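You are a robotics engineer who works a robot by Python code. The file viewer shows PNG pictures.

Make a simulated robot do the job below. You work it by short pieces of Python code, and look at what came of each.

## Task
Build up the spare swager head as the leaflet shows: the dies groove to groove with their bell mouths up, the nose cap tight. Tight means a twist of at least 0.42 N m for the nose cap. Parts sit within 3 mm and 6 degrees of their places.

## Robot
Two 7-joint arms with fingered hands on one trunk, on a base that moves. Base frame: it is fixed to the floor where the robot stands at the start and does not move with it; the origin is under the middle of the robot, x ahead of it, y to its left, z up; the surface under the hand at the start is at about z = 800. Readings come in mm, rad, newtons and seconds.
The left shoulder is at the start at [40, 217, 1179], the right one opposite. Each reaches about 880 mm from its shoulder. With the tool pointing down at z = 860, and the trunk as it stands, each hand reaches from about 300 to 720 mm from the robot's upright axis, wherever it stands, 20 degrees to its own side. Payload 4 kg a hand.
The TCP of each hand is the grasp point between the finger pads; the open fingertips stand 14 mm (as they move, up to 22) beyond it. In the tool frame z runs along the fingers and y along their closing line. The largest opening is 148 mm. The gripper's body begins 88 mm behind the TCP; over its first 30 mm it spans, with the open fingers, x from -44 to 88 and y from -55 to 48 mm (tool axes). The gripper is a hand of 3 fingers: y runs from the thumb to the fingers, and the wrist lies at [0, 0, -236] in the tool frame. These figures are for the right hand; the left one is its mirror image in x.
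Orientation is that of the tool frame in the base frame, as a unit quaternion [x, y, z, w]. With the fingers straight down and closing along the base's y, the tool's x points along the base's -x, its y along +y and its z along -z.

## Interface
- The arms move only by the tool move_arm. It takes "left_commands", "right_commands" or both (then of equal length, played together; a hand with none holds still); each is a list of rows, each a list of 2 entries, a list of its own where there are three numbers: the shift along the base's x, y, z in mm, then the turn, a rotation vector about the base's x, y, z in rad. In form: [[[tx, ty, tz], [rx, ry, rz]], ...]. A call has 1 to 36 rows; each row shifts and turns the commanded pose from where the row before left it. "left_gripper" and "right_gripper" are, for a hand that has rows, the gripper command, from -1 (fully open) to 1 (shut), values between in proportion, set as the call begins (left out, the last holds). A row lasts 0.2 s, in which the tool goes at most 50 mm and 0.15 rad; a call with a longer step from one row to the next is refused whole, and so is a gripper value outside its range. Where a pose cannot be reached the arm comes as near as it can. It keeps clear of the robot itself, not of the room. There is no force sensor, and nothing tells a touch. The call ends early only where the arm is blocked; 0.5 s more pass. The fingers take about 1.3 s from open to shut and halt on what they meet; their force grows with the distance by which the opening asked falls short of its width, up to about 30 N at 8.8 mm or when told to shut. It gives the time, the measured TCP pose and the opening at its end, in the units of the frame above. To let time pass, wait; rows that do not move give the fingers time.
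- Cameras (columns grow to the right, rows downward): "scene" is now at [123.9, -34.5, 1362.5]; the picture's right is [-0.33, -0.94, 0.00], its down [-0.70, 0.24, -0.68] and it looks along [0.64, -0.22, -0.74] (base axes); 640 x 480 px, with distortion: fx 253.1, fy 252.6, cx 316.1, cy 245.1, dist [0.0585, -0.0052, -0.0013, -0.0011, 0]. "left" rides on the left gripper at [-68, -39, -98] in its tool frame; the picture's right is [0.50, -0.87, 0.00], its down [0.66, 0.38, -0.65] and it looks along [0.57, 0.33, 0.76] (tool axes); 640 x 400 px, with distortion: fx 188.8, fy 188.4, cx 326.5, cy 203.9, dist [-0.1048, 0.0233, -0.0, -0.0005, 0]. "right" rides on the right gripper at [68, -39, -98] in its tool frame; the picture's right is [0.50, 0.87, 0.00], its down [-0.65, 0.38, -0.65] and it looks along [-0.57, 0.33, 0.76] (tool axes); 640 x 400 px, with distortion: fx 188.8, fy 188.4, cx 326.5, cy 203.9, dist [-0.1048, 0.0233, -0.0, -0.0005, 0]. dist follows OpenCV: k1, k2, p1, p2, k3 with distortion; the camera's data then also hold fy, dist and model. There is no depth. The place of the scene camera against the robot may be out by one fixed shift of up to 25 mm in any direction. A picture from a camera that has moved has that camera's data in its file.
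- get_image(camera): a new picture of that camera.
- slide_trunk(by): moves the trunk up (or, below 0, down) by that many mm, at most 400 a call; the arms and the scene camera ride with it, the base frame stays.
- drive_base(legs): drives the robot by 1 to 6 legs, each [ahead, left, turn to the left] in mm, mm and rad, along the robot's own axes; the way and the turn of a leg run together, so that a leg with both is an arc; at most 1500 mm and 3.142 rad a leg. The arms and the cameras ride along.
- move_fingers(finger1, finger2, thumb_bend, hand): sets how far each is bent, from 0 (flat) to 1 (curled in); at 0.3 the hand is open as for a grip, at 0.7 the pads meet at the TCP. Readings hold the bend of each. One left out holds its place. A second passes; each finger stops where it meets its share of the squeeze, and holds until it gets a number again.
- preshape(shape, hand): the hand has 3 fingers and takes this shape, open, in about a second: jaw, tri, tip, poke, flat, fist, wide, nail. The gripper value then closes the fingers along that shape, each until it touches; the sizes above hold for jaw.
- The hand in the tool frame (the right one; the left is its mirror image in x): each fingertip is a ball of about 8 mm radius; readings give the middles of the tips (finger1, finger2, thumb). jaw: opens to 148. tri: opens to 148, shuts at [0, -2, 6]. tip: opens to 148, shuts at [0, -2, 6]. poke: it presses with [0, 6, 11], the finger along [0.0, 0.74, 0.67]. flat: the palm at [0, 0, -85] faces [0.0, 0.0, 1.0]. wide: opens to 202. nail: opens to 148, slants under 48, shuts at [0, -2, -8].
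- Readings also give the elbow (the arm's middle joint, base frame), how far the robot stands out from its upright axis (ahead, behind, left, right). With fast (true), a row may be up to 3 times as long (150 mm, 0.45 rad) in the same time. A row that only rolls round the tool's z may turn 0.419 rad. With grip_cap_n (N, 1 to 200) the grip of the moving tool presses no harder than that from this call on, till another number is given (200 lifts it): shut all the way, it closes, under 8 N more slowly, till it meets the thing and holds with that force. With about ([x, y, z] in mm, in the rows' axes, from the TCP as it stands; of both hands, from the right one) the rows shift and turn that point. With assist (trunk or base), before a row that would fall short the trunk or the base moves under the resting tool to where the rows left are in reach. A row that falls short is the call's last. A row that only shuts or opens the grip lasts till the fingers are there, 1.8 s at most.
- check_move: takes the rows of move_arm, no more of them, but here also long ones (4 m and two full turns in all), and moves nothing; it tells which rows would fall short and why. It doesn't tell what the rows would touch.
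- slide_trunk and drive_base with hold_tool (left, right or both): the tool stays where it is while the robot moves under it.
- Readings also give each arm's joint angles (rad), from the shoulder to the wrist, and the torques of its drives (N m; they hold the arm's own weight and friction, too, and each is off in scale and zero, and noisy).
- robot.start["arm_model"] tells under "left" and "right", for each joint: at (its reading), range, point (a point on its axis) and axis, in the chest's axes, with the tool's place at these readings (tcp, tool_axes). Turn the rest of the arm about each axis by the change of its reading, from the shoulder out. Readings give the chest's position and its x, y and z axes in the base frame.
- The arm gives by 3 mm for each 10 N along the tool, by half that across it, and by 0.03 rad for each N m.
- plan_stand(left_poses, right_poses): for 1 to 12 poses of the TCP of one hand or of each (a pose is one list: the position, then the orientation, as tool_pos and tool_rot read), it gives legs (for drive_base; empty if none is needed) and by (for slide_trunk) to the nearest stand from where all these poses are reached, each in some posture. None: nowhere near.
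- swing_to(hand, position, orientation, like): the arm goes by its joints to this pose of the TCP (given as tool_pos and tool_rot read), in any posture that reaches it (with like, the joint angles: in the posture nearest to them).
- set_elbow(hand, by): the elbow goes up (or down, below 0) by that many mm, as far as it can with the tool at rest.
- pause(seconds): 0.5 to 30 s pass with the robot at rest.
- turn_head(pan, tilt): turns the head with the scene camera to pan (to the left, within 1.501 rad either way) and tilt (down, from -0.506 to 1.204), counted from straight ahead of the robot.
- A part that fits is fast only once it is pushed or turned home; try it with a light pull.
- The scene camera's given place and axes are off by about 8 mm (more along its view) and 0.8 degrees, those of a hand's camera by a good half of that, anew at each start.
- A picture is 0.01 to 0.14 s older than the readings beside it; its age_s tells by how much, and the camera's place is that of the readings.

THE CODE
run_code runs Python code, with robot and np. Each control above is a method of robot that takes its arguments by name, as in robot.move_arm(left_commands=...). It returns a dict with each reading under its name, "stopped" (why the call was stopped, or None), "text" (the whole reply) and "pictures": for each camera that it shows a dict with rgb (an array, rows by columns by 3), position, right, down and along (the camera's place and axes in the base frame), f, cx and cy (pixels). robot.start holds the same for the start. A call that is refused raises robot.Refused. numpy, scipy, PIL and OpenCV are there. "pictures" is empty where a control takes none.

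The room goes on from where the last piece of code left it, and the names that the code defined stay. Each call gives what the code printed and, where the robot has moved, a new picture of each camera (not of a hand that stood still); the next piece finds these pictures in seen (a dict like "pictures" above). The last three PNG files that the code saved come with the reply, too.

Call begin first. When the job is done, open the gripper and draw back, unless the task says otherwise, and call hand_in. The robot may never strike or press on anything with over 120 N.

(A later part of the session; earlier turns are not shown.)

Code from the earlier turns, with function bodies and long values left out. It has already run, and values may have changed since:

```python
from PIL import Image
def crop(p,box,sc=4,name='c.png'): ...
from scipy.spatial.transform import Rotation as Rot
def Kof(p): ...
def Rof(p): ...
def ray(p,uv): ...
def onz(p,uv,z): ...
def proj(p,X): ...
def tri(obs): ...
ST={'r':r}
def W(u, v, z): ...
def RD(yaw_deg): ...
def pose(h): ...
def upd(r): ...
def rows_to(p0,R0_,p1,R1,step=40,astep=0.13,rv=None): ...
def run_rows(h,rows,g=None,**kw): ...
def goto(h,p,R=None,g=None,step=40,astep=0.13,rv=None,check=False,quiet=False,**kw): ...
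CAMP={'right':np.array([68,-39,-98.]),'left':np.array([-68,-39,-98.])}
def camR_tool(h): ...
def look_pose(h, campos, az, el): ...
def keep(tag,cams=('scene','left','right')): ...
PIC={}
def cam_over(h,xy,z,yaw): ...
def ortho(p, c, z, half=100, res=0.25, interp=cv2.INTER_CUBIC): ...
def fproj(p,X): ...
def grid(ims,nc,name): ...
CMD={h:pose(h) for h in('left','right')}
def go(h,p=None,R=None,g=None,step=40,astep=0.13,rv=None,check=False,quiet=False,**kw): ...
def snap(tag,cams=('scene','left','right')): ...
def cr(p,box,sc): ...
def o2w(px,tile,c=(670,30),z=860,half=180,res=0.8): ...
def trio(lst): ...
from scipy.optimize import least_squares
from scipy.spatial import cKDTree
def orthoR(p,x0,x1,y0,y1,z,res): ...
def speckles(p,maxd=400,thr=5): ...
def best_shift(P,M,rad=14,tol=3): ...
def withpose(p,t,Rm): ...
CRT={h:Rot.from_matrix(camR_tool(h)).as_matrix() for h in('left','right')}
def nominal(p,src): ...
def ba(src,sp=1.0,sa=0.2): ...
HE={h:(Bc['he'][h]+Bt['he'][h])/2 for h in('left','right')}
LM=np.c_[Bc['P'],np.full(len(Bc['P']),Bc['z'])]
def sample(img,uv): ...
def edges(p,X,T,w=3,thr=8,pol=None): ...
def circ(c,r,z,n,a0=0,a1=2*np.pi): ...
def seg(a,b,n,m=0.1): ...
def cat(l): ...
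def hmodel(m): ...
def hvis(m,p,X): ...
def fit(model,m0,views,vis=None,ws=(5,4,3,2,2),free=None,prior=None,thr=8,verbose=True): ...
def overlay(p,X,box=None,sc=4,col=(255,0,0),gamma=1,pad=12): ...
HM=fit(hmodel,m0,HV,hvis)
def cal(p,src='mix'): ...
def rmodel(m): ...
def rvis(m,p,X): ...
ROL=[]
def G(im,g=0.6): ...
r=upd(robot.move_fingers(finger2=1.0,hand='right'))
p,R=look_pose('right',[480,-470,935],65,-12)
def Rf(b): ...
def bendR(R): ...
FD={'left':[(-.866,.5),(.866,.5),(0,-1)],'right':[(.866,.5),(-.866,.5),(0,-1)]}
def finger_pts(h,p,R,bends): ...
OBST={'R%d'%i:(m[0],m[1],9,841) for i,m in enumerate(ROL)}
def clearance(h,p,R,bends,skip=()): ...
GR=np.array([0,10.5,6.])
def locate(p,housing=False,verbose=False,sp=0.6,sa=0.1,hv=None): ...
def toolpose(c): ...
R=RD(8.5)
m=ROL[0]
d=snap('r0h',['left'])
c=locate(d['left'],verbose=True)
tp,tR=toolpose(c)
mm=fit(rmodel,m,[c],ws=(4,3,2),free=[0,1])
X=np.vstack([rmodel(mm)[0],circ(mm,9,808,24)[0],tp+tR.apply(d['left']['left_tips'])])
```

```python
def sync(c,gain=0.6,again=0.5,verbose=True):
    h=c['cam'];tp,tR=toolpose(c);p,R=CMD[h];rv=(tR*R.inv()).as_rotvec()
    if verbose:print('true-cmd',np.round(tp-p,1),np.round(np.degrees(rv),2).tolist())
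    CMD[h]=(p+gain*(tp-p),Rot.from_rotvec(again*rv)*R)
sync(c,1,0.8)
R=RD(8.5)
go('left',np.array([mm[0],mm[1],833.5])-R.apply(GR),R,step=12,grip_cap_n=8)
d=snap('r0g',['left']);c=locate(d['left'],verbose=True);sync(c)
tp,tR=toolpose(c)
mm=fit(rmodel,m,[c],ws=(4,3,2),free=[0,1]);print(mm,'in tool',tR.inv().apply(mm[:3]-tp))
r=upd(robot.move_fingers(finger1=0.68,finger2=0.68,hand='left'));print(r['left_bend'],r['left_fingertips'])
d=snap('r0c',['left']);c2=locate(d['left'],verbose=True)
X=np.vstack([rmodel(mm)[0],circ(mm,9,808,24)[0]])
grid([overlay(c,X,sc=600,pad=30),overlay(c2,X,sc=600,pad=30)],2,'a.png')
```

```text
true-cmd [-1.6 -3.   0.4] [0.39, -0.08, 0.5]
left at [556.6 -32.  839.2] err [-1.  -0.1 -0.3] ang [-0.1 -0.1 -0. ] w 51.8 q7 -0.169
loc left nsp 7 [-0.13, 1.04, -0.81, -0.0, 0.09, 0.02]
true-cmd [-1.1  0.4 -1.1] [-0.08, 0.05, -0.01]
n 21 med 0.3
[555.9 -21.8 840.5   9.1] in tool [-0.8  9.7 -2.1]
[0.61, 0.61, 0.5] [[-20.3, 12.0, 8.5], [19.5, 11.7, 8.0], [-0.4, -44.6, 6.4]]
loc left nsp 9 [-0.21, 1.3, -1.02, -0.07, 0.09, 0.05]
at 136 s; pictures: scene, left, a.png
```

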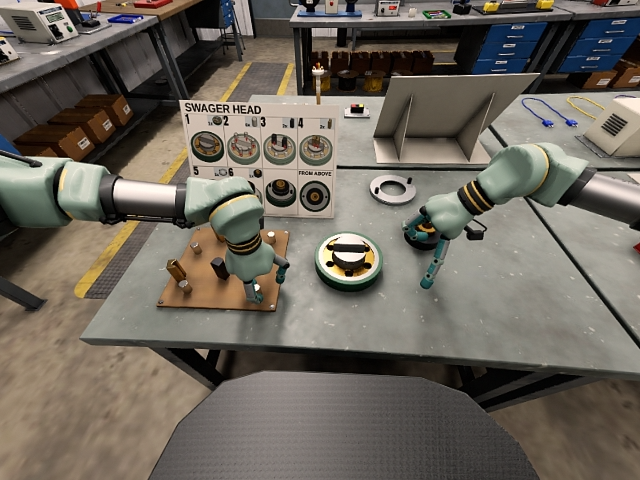

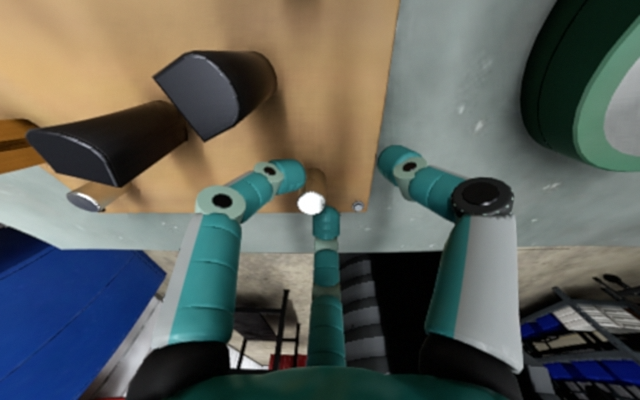

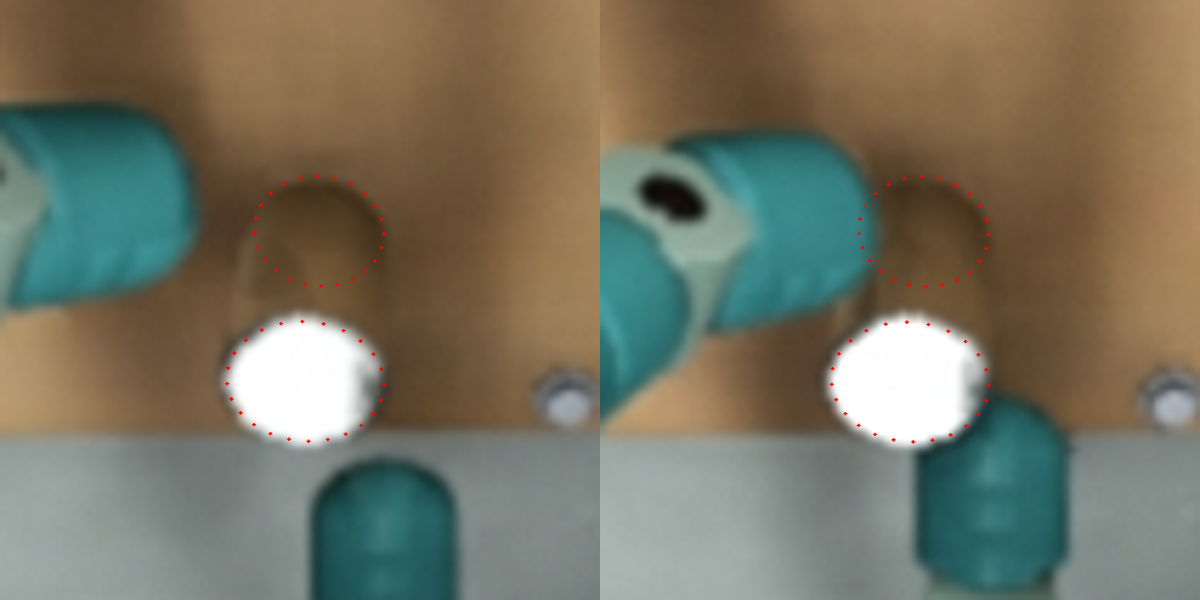

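```python
r=upd(robot.pause(seconds=1.5));print(r['left_bend'],r['left_fingertips'])
d=snap('r0c',['left']);c2=locate(d['left'],verbose=True)
go('left',CMD['left'][0]+[0,0,6],step=3)
r=ST['r'];print(r['left_bend'],r['left_fingertips'])
d=snap('r0l',['left']);c3=locate(d['left'],verbose=True)
grid([overlay(c2,X,sc=600,pad=30),overlay(c3,X+[0,0,6],sc=600,pad=30)],2,'a.png')
```

```text
[0.63, 0.65, 0.5] [[-17.1, 8.2, 7.2], [15.6, 7.6, 6.2], [0.3, -43.6, 5.5]]
loc left nsp 9 [-0.19, 1.08, -1.02, -0.04, 0.1, 0.05]
left at [556.  -32.  845.5] err [-1.  -0.3  0.7] ang [-0.1 -0.1 -0. ] w 40.8 q7 -0.173
[0.63, 0.65, 0.5] [[-17.1, 8.2, 7.2], [15.6, 7.6, 6.2], [0.3, -43.6, 5.5]]
loc left nsp 8 [0.3, 0.18, -1.12, -0.04, 0.04, -0.06]
at 139 s; pictures: scene, left, a.png
```

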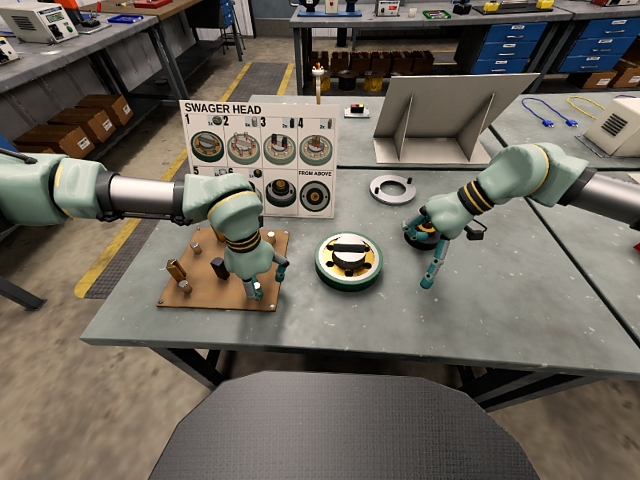

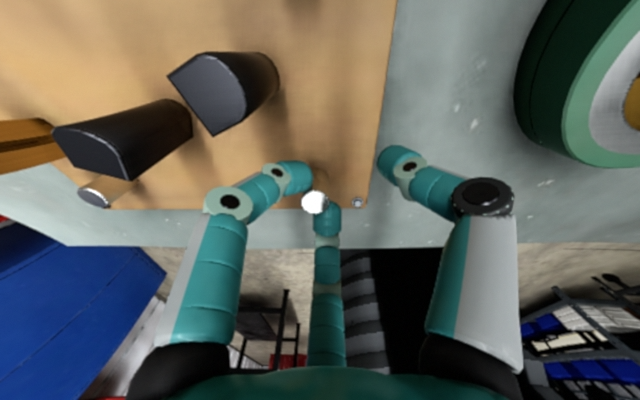

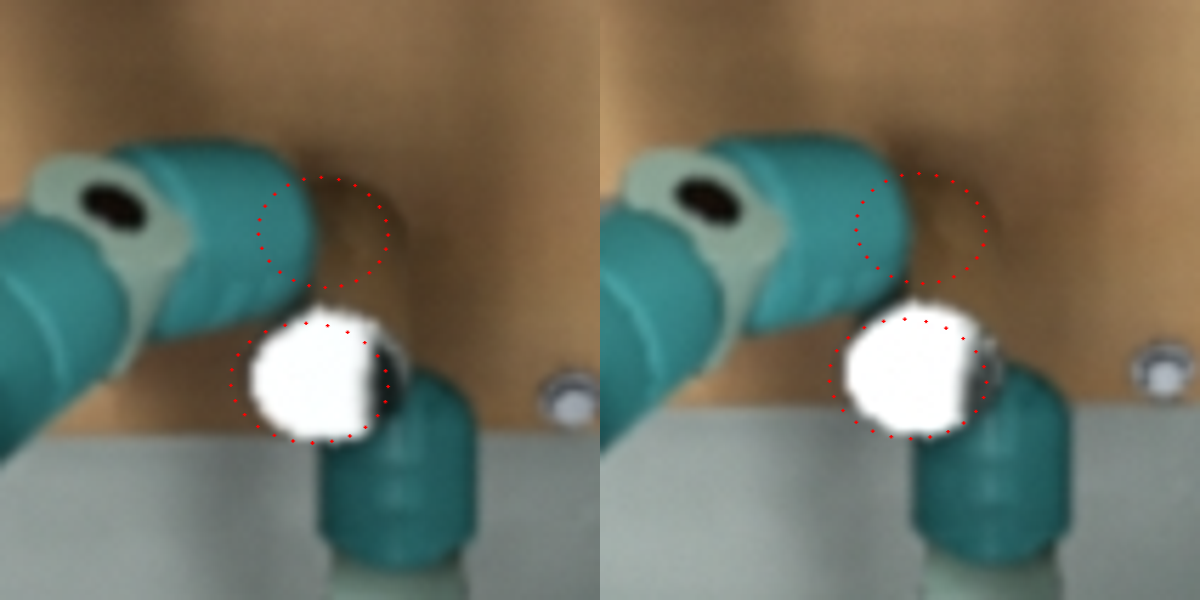

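```python
def hole(i):
    a=np.radians(HM[9]+60*i);return np.array([HM[0]+HM[7]*np.cos(a),HM[1]+HM[7]*np.sin(a)])
GB=np.array([-0.8,7.7,30.5])  # roller bottom in tool
go('left',CMD['left'][0]*[1,1,0]+[0,0,925],step=20)
R=RD(68.5);hx=hole(0)
go('left',np.r_[hx,895]-R.apply(GB),R,step=30)
go('left',np.r_[hx,848]-R.apply(GB),R,step=12)
print(ST['r']['left_fingertips'])
d=snap('r0i');cl=locate(d['left'],True,True);crr=locate(d['right'],True,True);sync(cl)
tp,tR=toolpose(cl)
def cyl(top,ax,r=9,L=32,n=24):
    ax=np.array(ax,float);ax/=np.linalg.norm(ax);e1=np.cross([0,1,0],ax);e1/=np.linalg.norm(e1);e2=np.cross(ax,e1)
    a=2*np.pi*np.arange(n)/n;D=np.cos(a)[:,None]*e1+np.sin(a)[:,None]*e2;T=-np.sin(a)[:,None]*e1+np.cos(a)[:,None]*e2
    return np.vstack([top+r*D,top-L*ax+r*D]),np.vstack([T,T]),D
top=tp+tR.apply(GB-[0,0,32])
X=np.vstack([cyl(top,[0,0,1])[0],circ(hx,10,833.2,24)[0]])
grid([overlay(cl,X,sc=700,pad=20),overlay(crr,X,sc=700,pad=12,gamma=0.7)[::-1,::-1]],2,'a.png')
```

```text
left at [556.8 -31.2 925.3] err [-0.2  0.5  0.3] ang [-0.1 -0.1 -0. ] w 40.8 q7 -0.239
left at [ 633.5 -280.3  924.4] err [-0.9  0.2 -1.1] ang [ 0.1 -0.2 -0.1] w 40.4 q7 0.346
left at [ 633.9 -281.5  879.5] err [-0.5 -1.   1. ] ang [ 0.1 -0.2 -0.1] w 40.4 q7 0.361
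[[-17.1, 8.2, 7.2], [15.6, 7.6, 6.2], [0.3, -43.6, 5.5]]
loc left nsp 19 [0.63, 2.17, -0.49, -0.08, 0.02, 0.06]
loc right nsp 18 [1.2, 1.16, -0.53, 0.09, 0.02, -0.03]
true-cmd [1.  0.8 0.2] [-0.01, -0.06, -0.05]
at 145 s; pictures: scene, left, a.png
```

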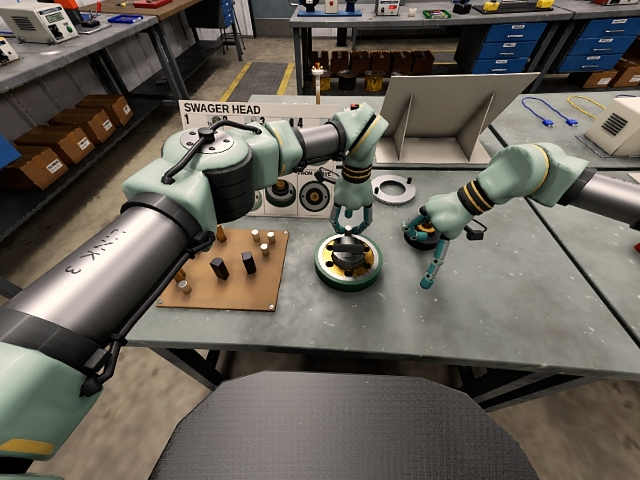

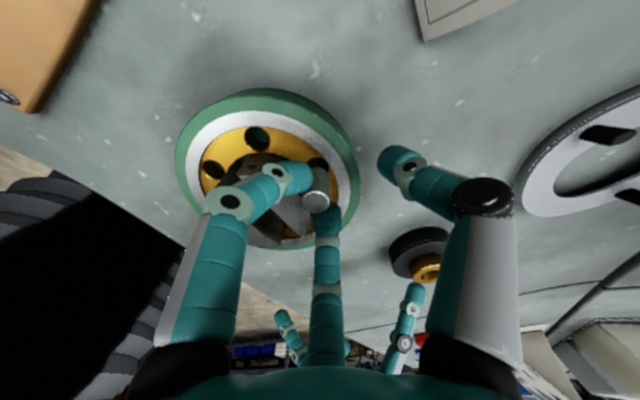

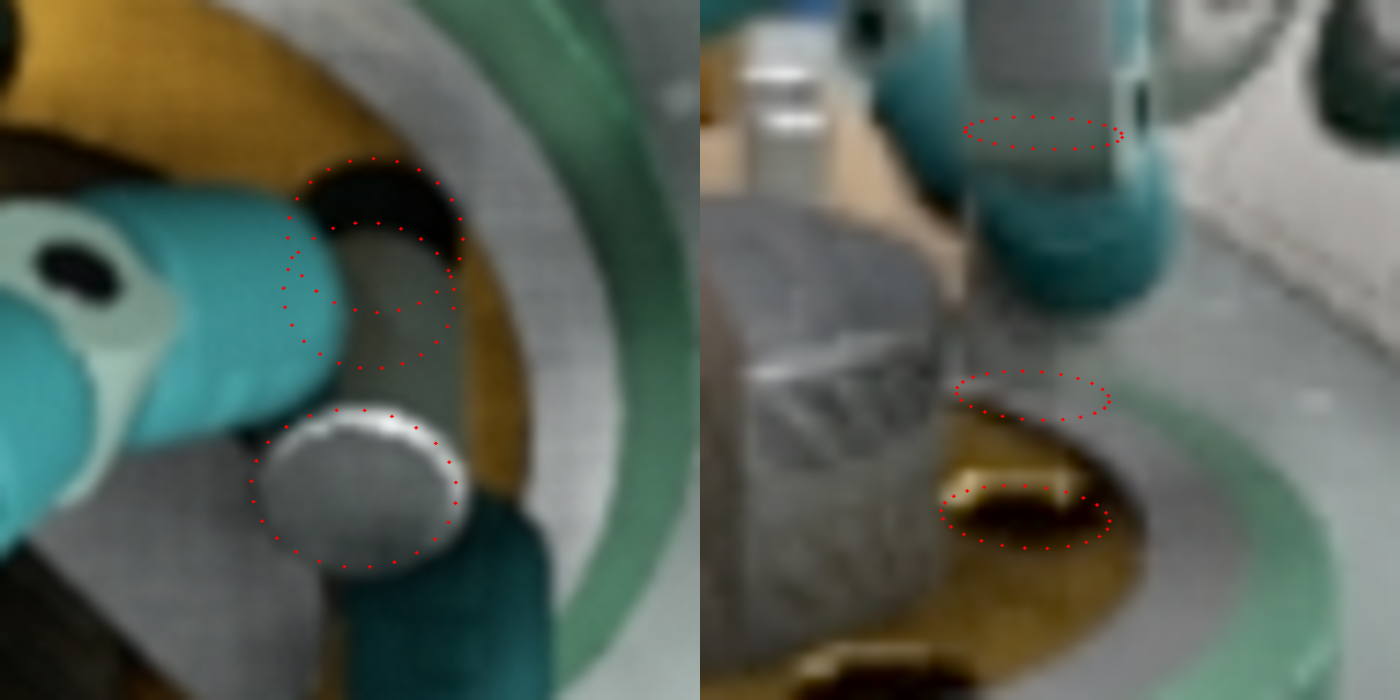

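```python
def teal(p,uv):
    c=sample(p['rgb'].astype(np.float32),uv);return (c[...,1]-c[...,0]>22)&(c[...,2]-c[...,0]>22)&(c[...,2]>0.88*c[...,1])
def held_roller(c,m0,prior=(1,1,.7,1,1),L=32,others=(),show=True):
    tp,tR=toolpose(c)
    def mk(cam):
        def model(m):
            top=tp+tR.apply(m[:3]);bot=tp+tR.apply([m[3],m[4],m[2]+L]);ax=(top-bot)/np.linalg.norm(top-bot)
            X,T,D=cyl(top,ax,9,L,32)
            v=cam['position']-top;sd=np.cross(ax,v);sd/=np.linalg.norm(sd)
            return cat([(X,T),seg(top+9*sd,bot+9*sd,10),seg(top-9*sd,bot-9*sd,10)])
        return model
    model=mk(c)
    def vis(m,p,X):
        v=np.ones(len(X),bool);cb=X[32:64].mean(0);dv=p['position']-cb
        v[32:64]=((X[32:64]-cb)[:,:2]@dv[:2])>0
        tl=tR.inv().apply(X-tp);v[32:]&=~(tl[32:,0]<m[0]-5.5)   # hidden by finger1
        return v
    m=fit(model,m0,[c],vis,ws=(3,2,2),prior=prior,thr=5)
    X=model(m)[0]
    return m,X,vis(m,c,X),tp+tR.apply([m[3],m[4],m[2]+L])
mh,X,v,bot=held_roller(cl,[-0.8,7.2,-1.8,-0.8,7.2]);print(np.round(mh,2).tolist(),bot,bot[:2]-hx)
grid([overlay(cl,X[v],sc=700,pad=20),overlay(crr,X[:64],sc=700,pad=12,gamma=0.7)[::-1,::-1]],2,'a.png')
```

```text
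n 56 med 0.15
[-0.58, 6.76, -2.18, 1.31, 7.36] [ 628.1 -278.2  848.8] [ 0.5 -1.3]
at 145 s; pictures: a.png
```

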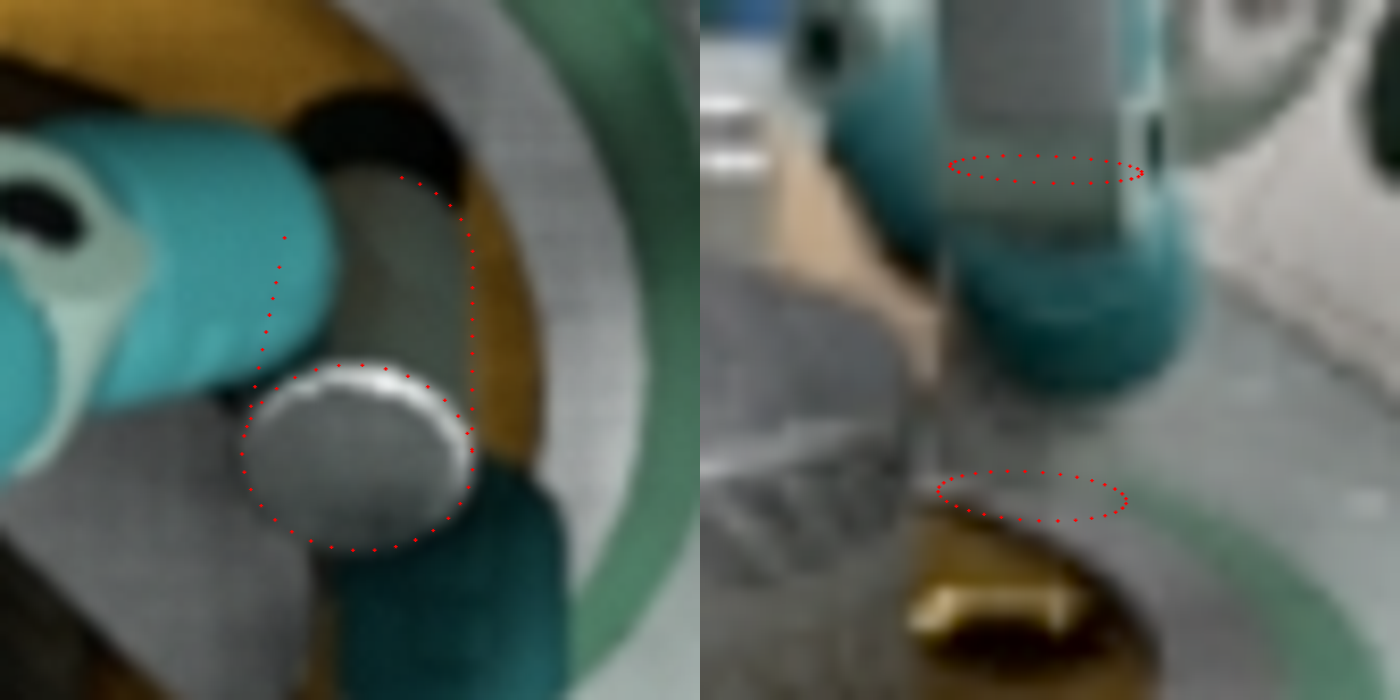

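```python
mh,X,v,bot=held_roller(cl,[-0.8,7.2,-1.8,-0.8,7.2],L=29);print(np.round(mh,2).tolist(),bot,bot[:2]-hx)
GB=np.array([(mh[0]+mh[3])/2,(mh[1]+mh[4])/2,mh[2]+32])
go('left',np.r_[hx,839]-R.apply(GB),R,step=6)
d=snap('r0j');cl=locate(d['left'],True,True);sync(cl,1)
mh,X,v,bot=held_roller(cl,mh,L=29);print(np.round(mh,2).tolist(),bot,bot[:2]-hx)
go('left',np.r_[hx,829]-R.apply(GB),R,step=4)
d=snap('r0k');cl2=locate(d['left'],True,True);sync(cl2,0)
mh2,X2,v2,bot=held_roller(cl2,mh,L=29);print(np.round(mh2,2).tolist(),bot,bot[:2]-hx,ST['r']['left_fingertips'])
crr=locate(d['right'],True,True)
grid([overlay(cl,X[v],sc=500,pad=20),overlay(cl2,X2[v2],sc=500,pad=20),overlay(crr,X2[:64],sc=500,pad=12,gamma=0.7)[::-1,::-1]],3,'a.png')
```

```text
n 52 med 0.11
[-0.6, 6.73, -2.17, 0.87, 7.04] [ 628.6 -277.9  851.8] [ 1. -1.]
left at [ 634.1 -280.1  871. ] err [ 0.1 -0.7  2.2] ang [ 0.1 -0.2 -0.1] w 40.4 q7 0.372
loc left nsp 16 [0.0, 1.26, -0.54, 0.01, 0.02, -0.01]
true-cmd [0.2 0.4 0.7] [0.0, -0.09, -0.06]
n 53 med 0.17
[-1.51, 6.25, -3.55, -0.57, 6.74] [ 628.3 -275.9  844.1] [0.7 1. ]
left at [ 633.1 -281.2  859.1] err [-0.9 -1.8  0.3] ang [ 0.1 -0.2 -0.1] w 40.4 q7 0.372
loc left nsp 18 [-0.24, 1.54, -0.39, -0.0, 0.06, 0.05]
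true-cmd [-0.5 -0.7 -0.6] [0.05, -0.08, -0.03]
n 52 med 0.16
[-2.42, 5.83, -4.72, -1.3, 5.55] [ 628.9 -276.8  833.9] [1.3 0.1] [[-17.1, 8.2, 7.2], [15.6, 7.6, 6.2], [0.3, -43.6, 5.5]]
loc right nsp 17 [1.37, 1.13, -0.42, 0.08, 0.04, -0.01]
at 147 s; pictures: scene, left, a.png
```

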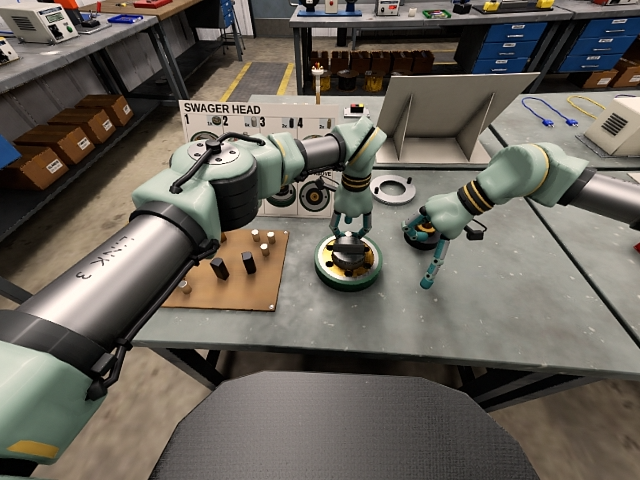

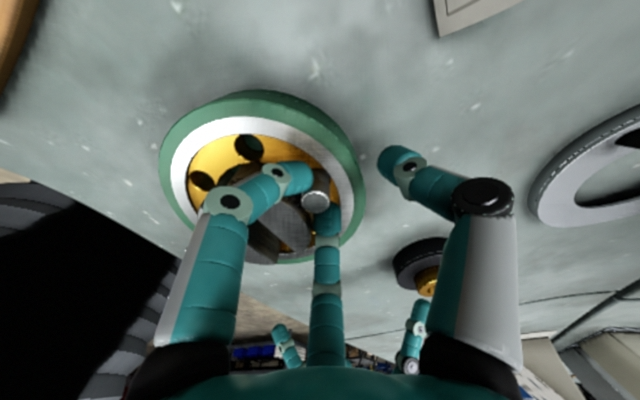

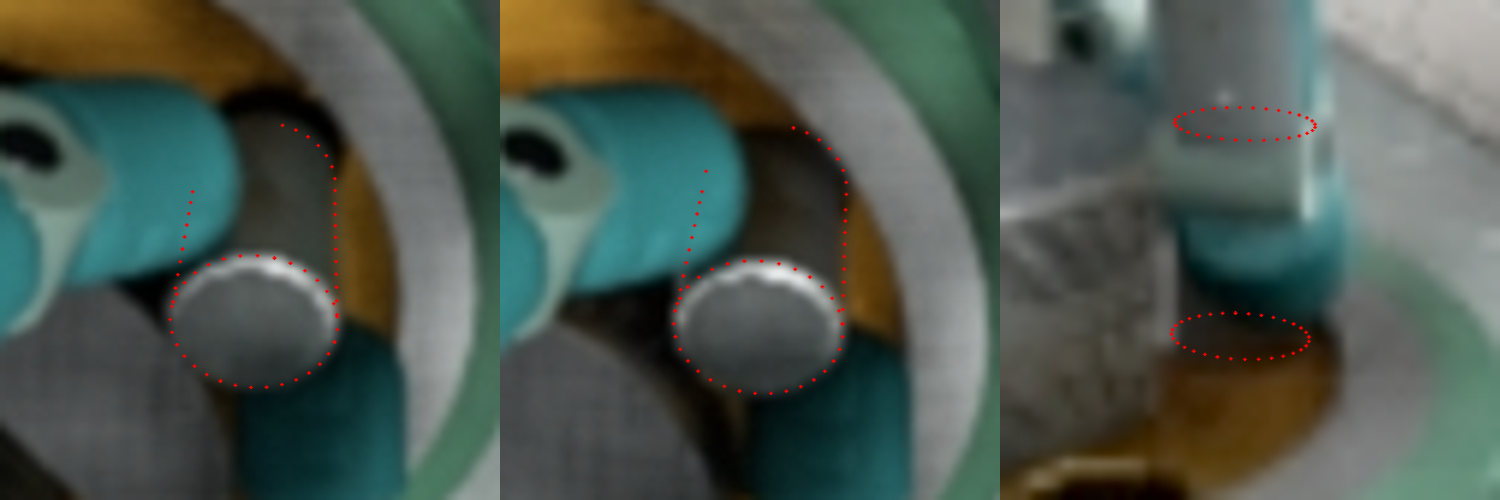

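```python
def top_in_tool(p,m0,r=9.2):
    c=cal(p);tp,tR=toolpose(c)
    def model(m):
        X,T=circ(m[:2],m[3],m[2],32);return tp+tR.apply(X),tR.apply(T)
    return fit(model,[m0[0],m0[1],m0[2],r],[c],ws=(3,2,2),free=[0,1,3],prior=(3,3,1,0.3),thr=5,verbose=False)
go('left',np.r_[hx,822]-R.apply(GB),R,step=3.5)
d=snap('r0m');cl2=locate(d['left'],True,True);sync(cl2,0);print(ST['r']['left_fingertips'])
for k in('r0l','r0i','r0j','r0k','r0m'):print(k,np.round(top_in_tool(PIC[k]['left'],[-.6,6.7,-2]),2).tolist())
grid([cr(PIC[k]['left'],(270,140,370,240),5) for k in('r0j','r0k','r0m')],3,'a.png')
```

```text
left at [ 632.7 -281.9  852. ] err [-1.3 -2.5  0.2] ang [ 0.1 -0.2 -0.1] w 40.4 q7 0.372
loc left nsp 14 [0.04, 1.33, -1.07, -0.06, 0.07, -0.01]
true-cmd [-0.6 -0.7 -1.1] [0.01, -0.07, -0.1]
[[-17.1, 8.2, 7.2], [15.6, 7.6, 6.2], [0.3, -43.6, 5.5]]
r0l [0.01, 7.49, -2.0, 9.25]
r0i [-0.41, 6.94, -2.0, 9.25]
r0j [-0.46, 7.1, -2.0, 9.35]
r0k [-0.45, 7.16, -2.0, 9.34]
r0m [-0.41, 7.05, -2.0, 9.33]
at 148 s; pictures: scene, left, a.png
```

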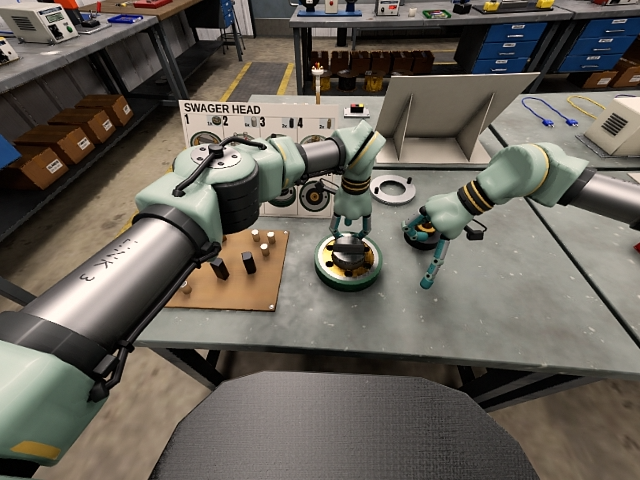

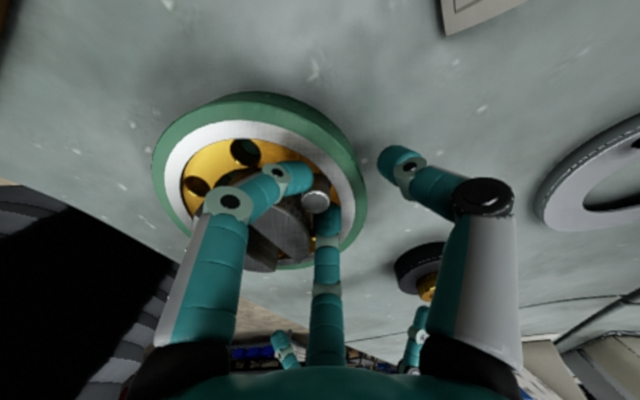

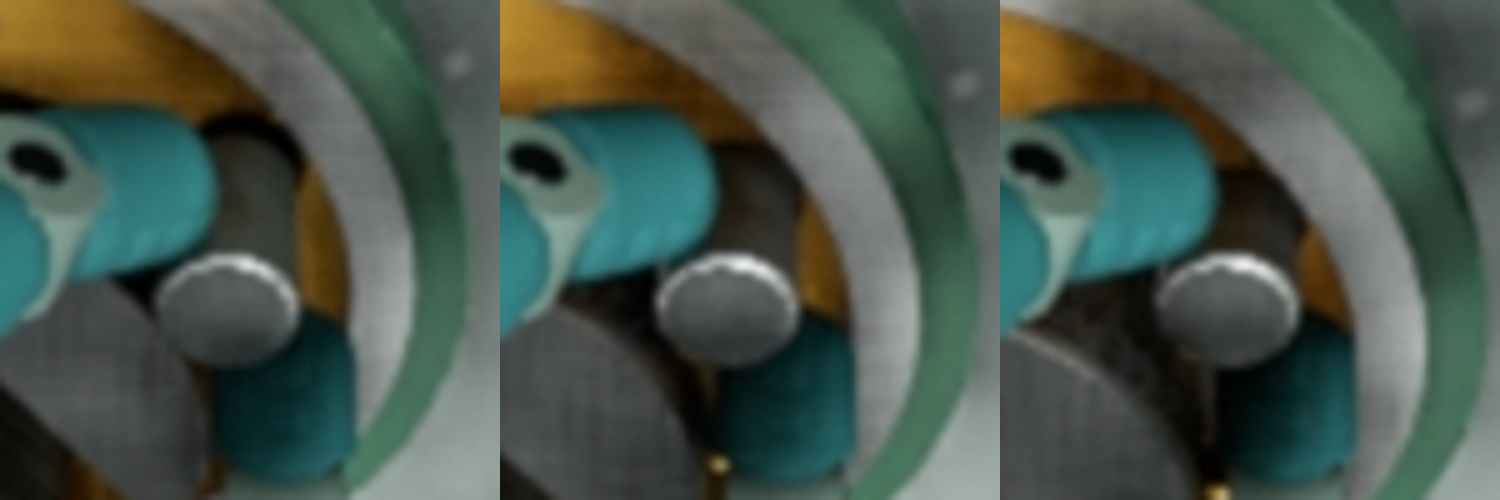

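```python
r=upd(robot.move_fingers(finger1=0.6,finger2=0.6,hand='left'));upd(robot.pause(seconds=0.7));print(ST['r']['left_fingertips'])
go('left',CMD['left'][0]*[1,1,0]+[0,0,915],step=15)
d=snap('r0o');cl=locate(d['left'],True,True);crr=locate(d['right'],True,True)
m=fit(rmodel,[hx[0],hx[1],842,9],[cl,crr],ws=(3,2,2),prior=(1,1,4,.3));print(m,m[:2]-hx)
X=rmodel(m)[0]
grid([overlay(cl,X,sc=600,pad=30),overlay(crr,X,sc=600,pad=30,gamma=0.7)[::-1,::-1]],2,'a.png')
```

```text
[[-23.2, 12.9, 6.5], [22.8, 13.1, 5.8], [-0.3, -45.3, 6.6]]
left at [ 632.2 -281.2  915.4] err [-1.8 -1.8  0.4] ang [ 0.1 -0.2 -0.1] w 47.0 q7 0.363
loc left nsp 17 [0.66, 1.19, -1.11, -0.05, 0.0, 0.02]
loc right nsp 17 [1.22, 1.15, -0.43, 0.09, 0.02, -0.03]
n 40 med 0.17
[ 625.2 -278.3  841.5    9.7] [-2.4 -1.3]
at 151 s; pictures: scene, left, a.png
```

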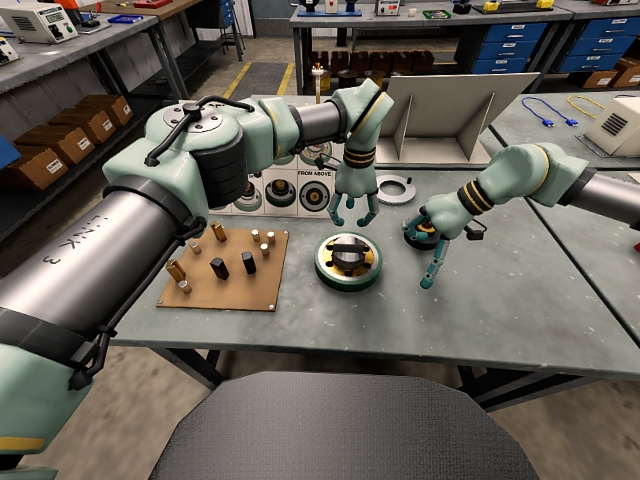

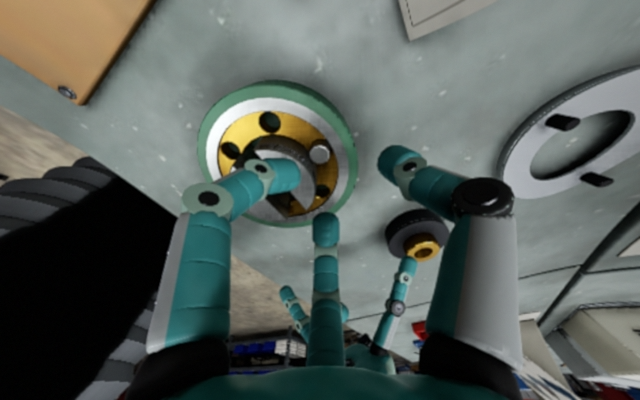

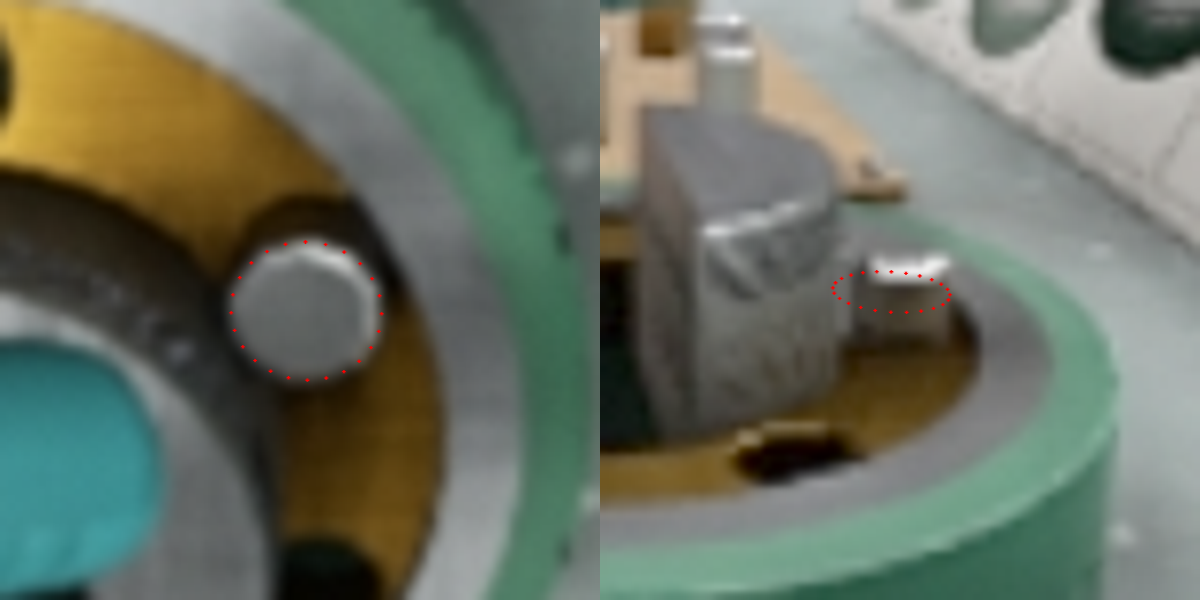

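```python
OBSV=look_pose('right',[480,-470,935],65,-12)
go('right',*look_pose('right',[420,-560,990],60,-20))
YAW={'left':68.5}
def goy(p,yaw,R=None,h='left',**kw):
    if R is None:R=RD(yaw)
    dz=np.radians(yaw-YAW[h]);R0_=CMD[h][1]
    if abs(dz)>2.5:
        mid=(CMD[h][0]+np.array(p))/2
        go(h,mid,Rot.from_rotvec([0,0,dz/2])*R0_,quiet=True,**kw);YAW[h]=YAW[h]+np.degrees(dz/2)
    r=go(h,p,R,**kw);YAW[h]=yaw;return r
def up(z,h='left',step=20,**kw): return go(h,CMD[h][0]*[1,1,0]+[0,0,z],step=step,quiet=True,**kw)
def fingers(f1=None,f2=None,th=None,h='left',wait=0):
    a={k:float(v) for k,v in dict(finger1=f1,finger2=f2,thumb_bend=th).items() if v is not None}
    r=upd(robot.move_fingers(hand=h,**a))
    if wait:r=upd(robot.pause(seconds=wait))
    return r
GR=np.array([0,9.5,6.])
def best_yaws(i):
    m=ROL[i];out=[]
    for y in range(-110,195,5):
        out.append((round(clearance('left',np.array([m[0],m[1],833])-RD(y).apply(GR),RD(y),(.59,.59,.52),('R%d'%i,))[0],1),y))
    return sorted(out,reverse=True)[:6]
def pick_roller(i,yaw):
    m=ROL[i];R=RD(yaw)
    if CMD['left'][0][2]<915: up(915)
    fingers(.59,.59,.52)
    goy(np.array([m[0],m[1],912])-R.apply(GR),yaw,quiet=True)
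    d=snap('p%da'%i,['left']);c0=locate(d['left']);sync(c0)
    mm=fit(rmodel,m,[c0],ws=(4,3,2),free=[0,1],verbose=False);print('high',mm-m)
    assert np.linalg.norm(mm[:2]-m[:2])<2.5
    go('left',np.array([m[0],m[1],858])-R.apply(GR),R,step=20,quiet=True)
    d=snap('p%db'%i,['left']);c=locate(d['left']);sync(c)
    mm=fit(rmodel,m,[c],ws=(4,3,2),free=[0,1],verbose=False);print('low',mm-m)
    assert np.linalg.norm(mm[:2]-m[:2])<2.5
    mm[:2]=(mm[:2]+m[:2])/2
    go('left',np.array([mm[0],mm[1],833.5])-R.apply(GR),R,step=12,quiet=True)
    d=snap('p%dc'%i,['left']);c1=locate(d['left']);sync(c1);tp,tR=toolpose(c1)
    tt=tR.inv().apply(mm[:3]-tp);print('roller top in tool',tt)
    r=fingers(.68,.68,wait=1.5);print(r['left_fingertips'])
    go('left',CMD['left'][0]+[0,0,8],step=4,quiet=True)
    d=snap('p%dd'%i,['left']);c2=locate(d['left'])
    mt=top_in_tool(d['left'],[0,7.2,tt[2]]);print('held',np.round(mt,2).tolist(),ST['r']['left_fingertips'])
    tp,tR=toolpose(c2)
    grid([overlay(c0,rmodel(mm)[0],sc=450,pad=30),overlay(c1,rmodel(mm)[0],sc=450,pad=30),overlay(c2,tp+tR.apply(np.vstack([rmodel(mt)[0],circ(mt,9,mt[2]+29,24)[0]])),sc=450,pad=20)],3,'a.png')
    OBST.pop('R%d'%i,None)
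    return mt
OBST.pop('R0')
for i in range(1,6):print(i,best_yaws(i))
```

```text
right at [ 475.8 -457.8  941. ] err [-2.6  1.8 -1.5] ang [-0.   0.  -0.5] w 168.0 q7 0.866
1 [(11.3, -95), (9.5, 20), (9.0, -90), (7.6, 25), (6.8, -100), (6.6, 15)]
2 [(18.2, 135), (15.4, 130), (14.3, 140), (12.4, 125), (9.6, 145), (9.4, 120)]
3 [(12.5, 190), (9.3, -60), (8.9, 90), (8.7, 185), (7.0, -55), (6.8, 85)]
4 [(33.1, 190), (29.5, 75), (29.0, 185), (28.5, 80), (25.5, 85), (25.0, 70)]
5 [(19.8, -70), (18.8, -75), (17.6, -65), (15.7, -80), (15.1, -60), (13.1, -85)]
at 152 s; pictures: scene, right
```

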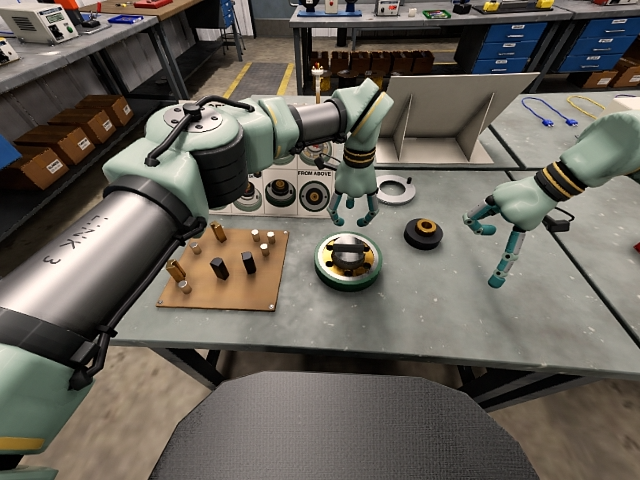

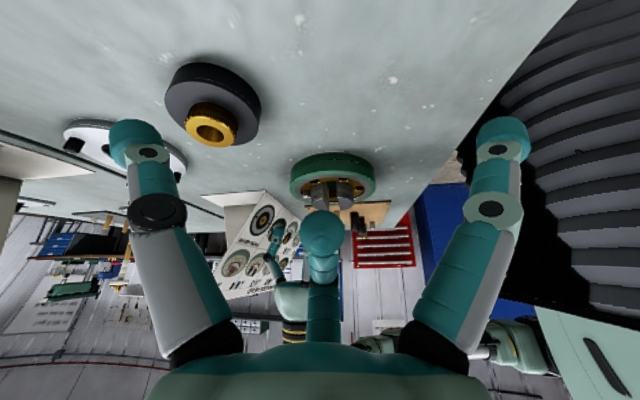

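```python
mt=pick_roller(2,135)
```

```text
true-cmd [-0.3  1.  -1.8] [0.01, 0.18, 0.01]
high [0.2 0.6 0.  0. ]
true-cmd [ 0.3 -1.  -0.5] [-0.04, -0.12, 0.03]
low [ 0.4 -0.3  0.   0. ]
true-cmd [ 0.1 -1.   0.7] [-0.18, -0.21, 0.06]
roller top in tool [-0.8  8.8  0.2]
[[-16.0, 8.2, 8.5], [15.3, 8.3, 7.7], [0.4, -41.5, 6.0]]
held [1.56, 6.32, 0.18, 9.17] [[-16.0, 8.2, 8.5], [16.2, 8.6, 7.7], [0.4, -41.5, 6.0]]
at 162 s; pictures: scene, left, a.png
```

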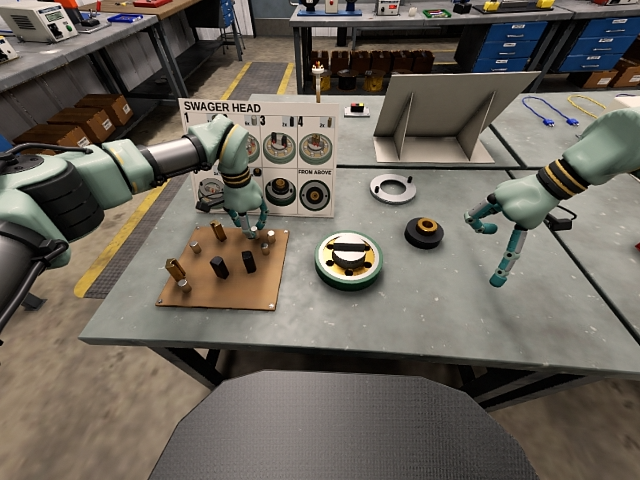

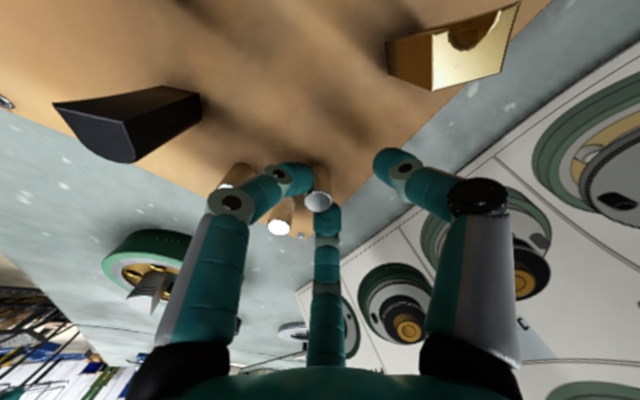

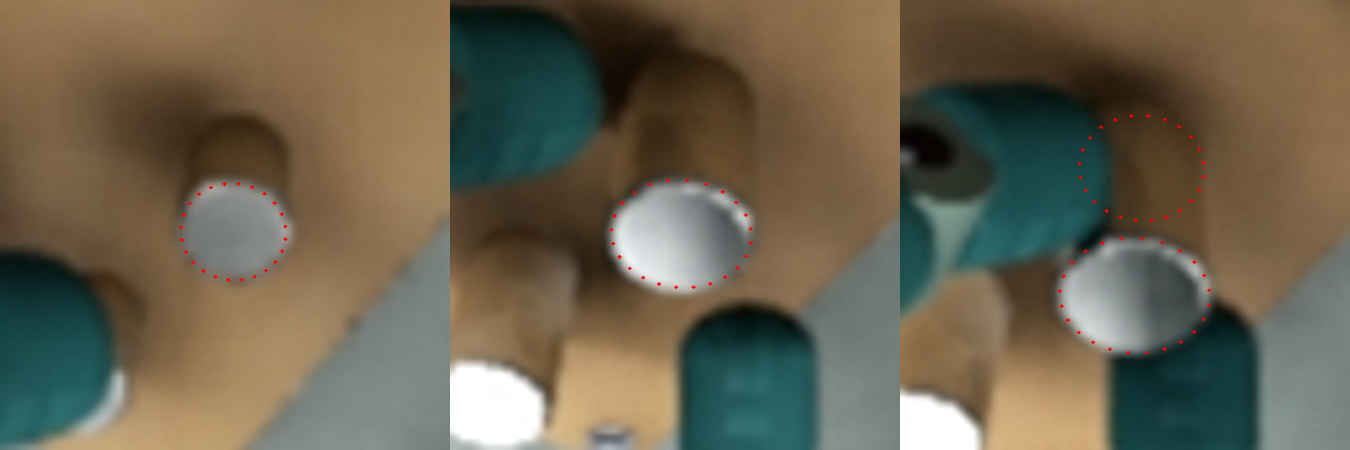

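```python
HY={0:68.5,1:128.5,2:188.5,3:-111.5,4:-51.5,5:8.5}
def hover_hole(i,mt):
    global GB,hx,R,mh
    hx=hole(i);R=RD(HY[i]);GB=np.array([mt[0],mt[1],mt[2]+32])
    up(928)
    goy(np.r_[hx,896]-R.apply(GB),HY[i],step=30,quiet=True)
    go('left',np.r_[hx,845]-R.apply(GB),R,step=12,quiet=True)
    d=snap('i%da'%i,['left','right']);cl=locate(d['left'],True);sync(cl,0.8)
    tips=d['left']['left_tips'];print(tips.tolist())
    mt2=top_in_tool(d['left'],mt);print('top',np.round(mt2,2).tolist())
    mh,X,v,bot=held_roller(cl,[mt2[0],mt2[1],mt2[2],mt2[0],mt2[1]],prior=(1,1,.05,2,2),L=29);print(np.round(mh,2).tolist(),bot,bot[:2]-hx)
    crr=locate(d['right'],True)
    grid([overlay(cl,X[v],sc=600,pad=20),overlay(crr,X[:64],sc=600,pad=15,gamma=0.7)[::-1,::-1]],2,'a.png')
hover_hole(1,mt)
```

```text
true-cmd [-1.4  0.6 -1.4] [0.03, 0.07, 0.01]
[[-16.0, 8.2, 8.5], [16.2, 8.6, 7.7], [0.4, -41.5, 6.0]]
top [1.18, 6.75, 0.18, 9.37]
n 44 med 0.2
[1.34, 7.34, 0.17, 1.42, 6.77] [ 617.9 -224.2  846.6] [-1.9  0.5]
at 167 s; pictures: scene, left, a.png
```

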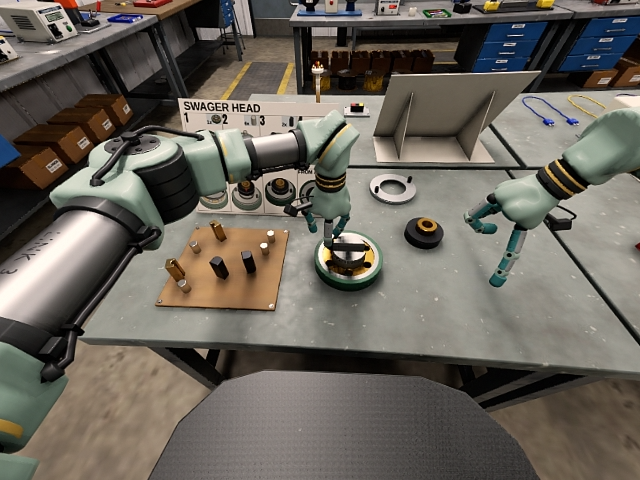

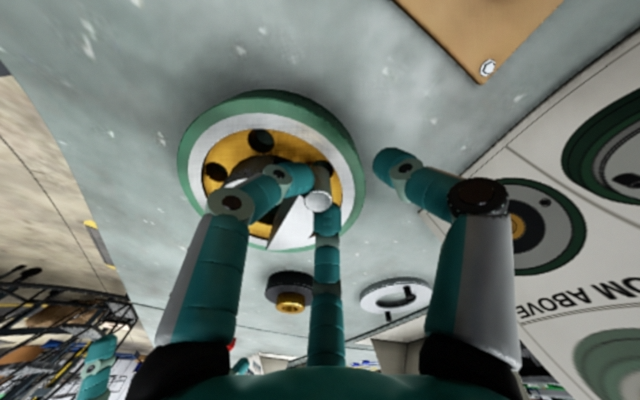

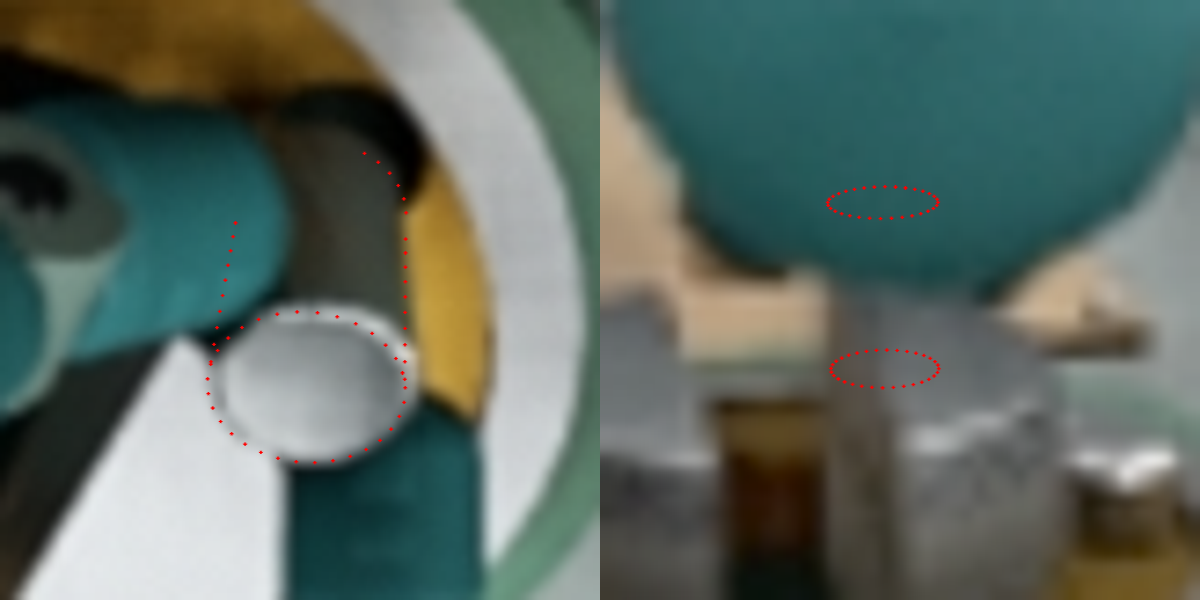

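```python
def insert_roller(i,release=True):
    global GB
    tips=np.array(ST['r']['left_fingertips']);xt=(tips[0,0]+tips[1,0])/2
    b=np.array([mh[3]*.6+mh[0]*.4,mh[4]*.6+mh[1]*.4,mh[2]]);v=np.array([68,46,97.]);v/=v[0]
    b=b+v*0.6*(xt-b[0]);GB=b+[0,0,32];print('GB',GB)
    t0=top_in_tool(PIC['i%da'%i]['left'],mh[:3])
    go('left',np.r_[hx,839]-R.apply(GB),R,step=6,quiet=True)
    d=snap('i%db'%i,['left']);cl=locate(d['left'],True);sync(cl,0.8)
    for z,k in((830,'c'),(822.5,'d')):
        go('left',np.r_[hx,z]-R.apply(GB),R,step=4,quiet=True)
        d=snap('i%d%s'%(i,k),['left']);cl=locate(d['left'],True);sync(cl,0)
        t1=top_in_tool(d['left'],t0[:3]);print('slip',np.round(t1-t0,2).tolist(),ST['r']['left_fingertips'])
        tp,_=toolpose(cl)
        if np.linalg.norm((t1-t0)[:2])>1.3 or tp[2]-CMD['left'][0][2]>2: release=False;print('HOLD');break
    ims=[cr(PIC['i%d%s'%(i,k)]['left'],(270,140,370,240),4) for k in 'bcd' if 'i%d%s'%(i,k) in PIC]
    if release:
        fingers(.6,.6,wait=0.7);up(915,step=15)
        d=snap('i%de'%i,['left']);cl=locate(d['left'],True);sync(cl)
        X=circ(hx,9,846,24)[0];ims.append(overlay(cl,X,sc=400,pad=25))
    grid(ims,4,'a.png')
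insert_roller(1)
```

```text
GB [ 0.6  6.5 31.1]
true-cmd [ 0.4 -0.6  0.3] [0.06, 0.13, -0.0]
true-cmd [-0.  -0.5 -0.2] [0.01, 0.07, 0.02]
slip [0.23, -0.47, 0.0, -0.16] [[-16.0, 8.2, 8.5], [16.2, 8.6, 7.7], [0.4, -41.5, 6.0]]
true-cmd [-0.1 -1.1 -0.3] [-0.03, 0.09, -0.04]
slip [0.42, -0.57, 0.0, -0.15] [[-16.0, 8.2, 8.5], [16.2, 8.6, 7.7], [0.4, -41.5, 6.0]]
true-cmd [-1.2 -0.3  0.7] [-0.02, 0.06, 0.04]
at 173 s; pictures: scene, left, a.png
```

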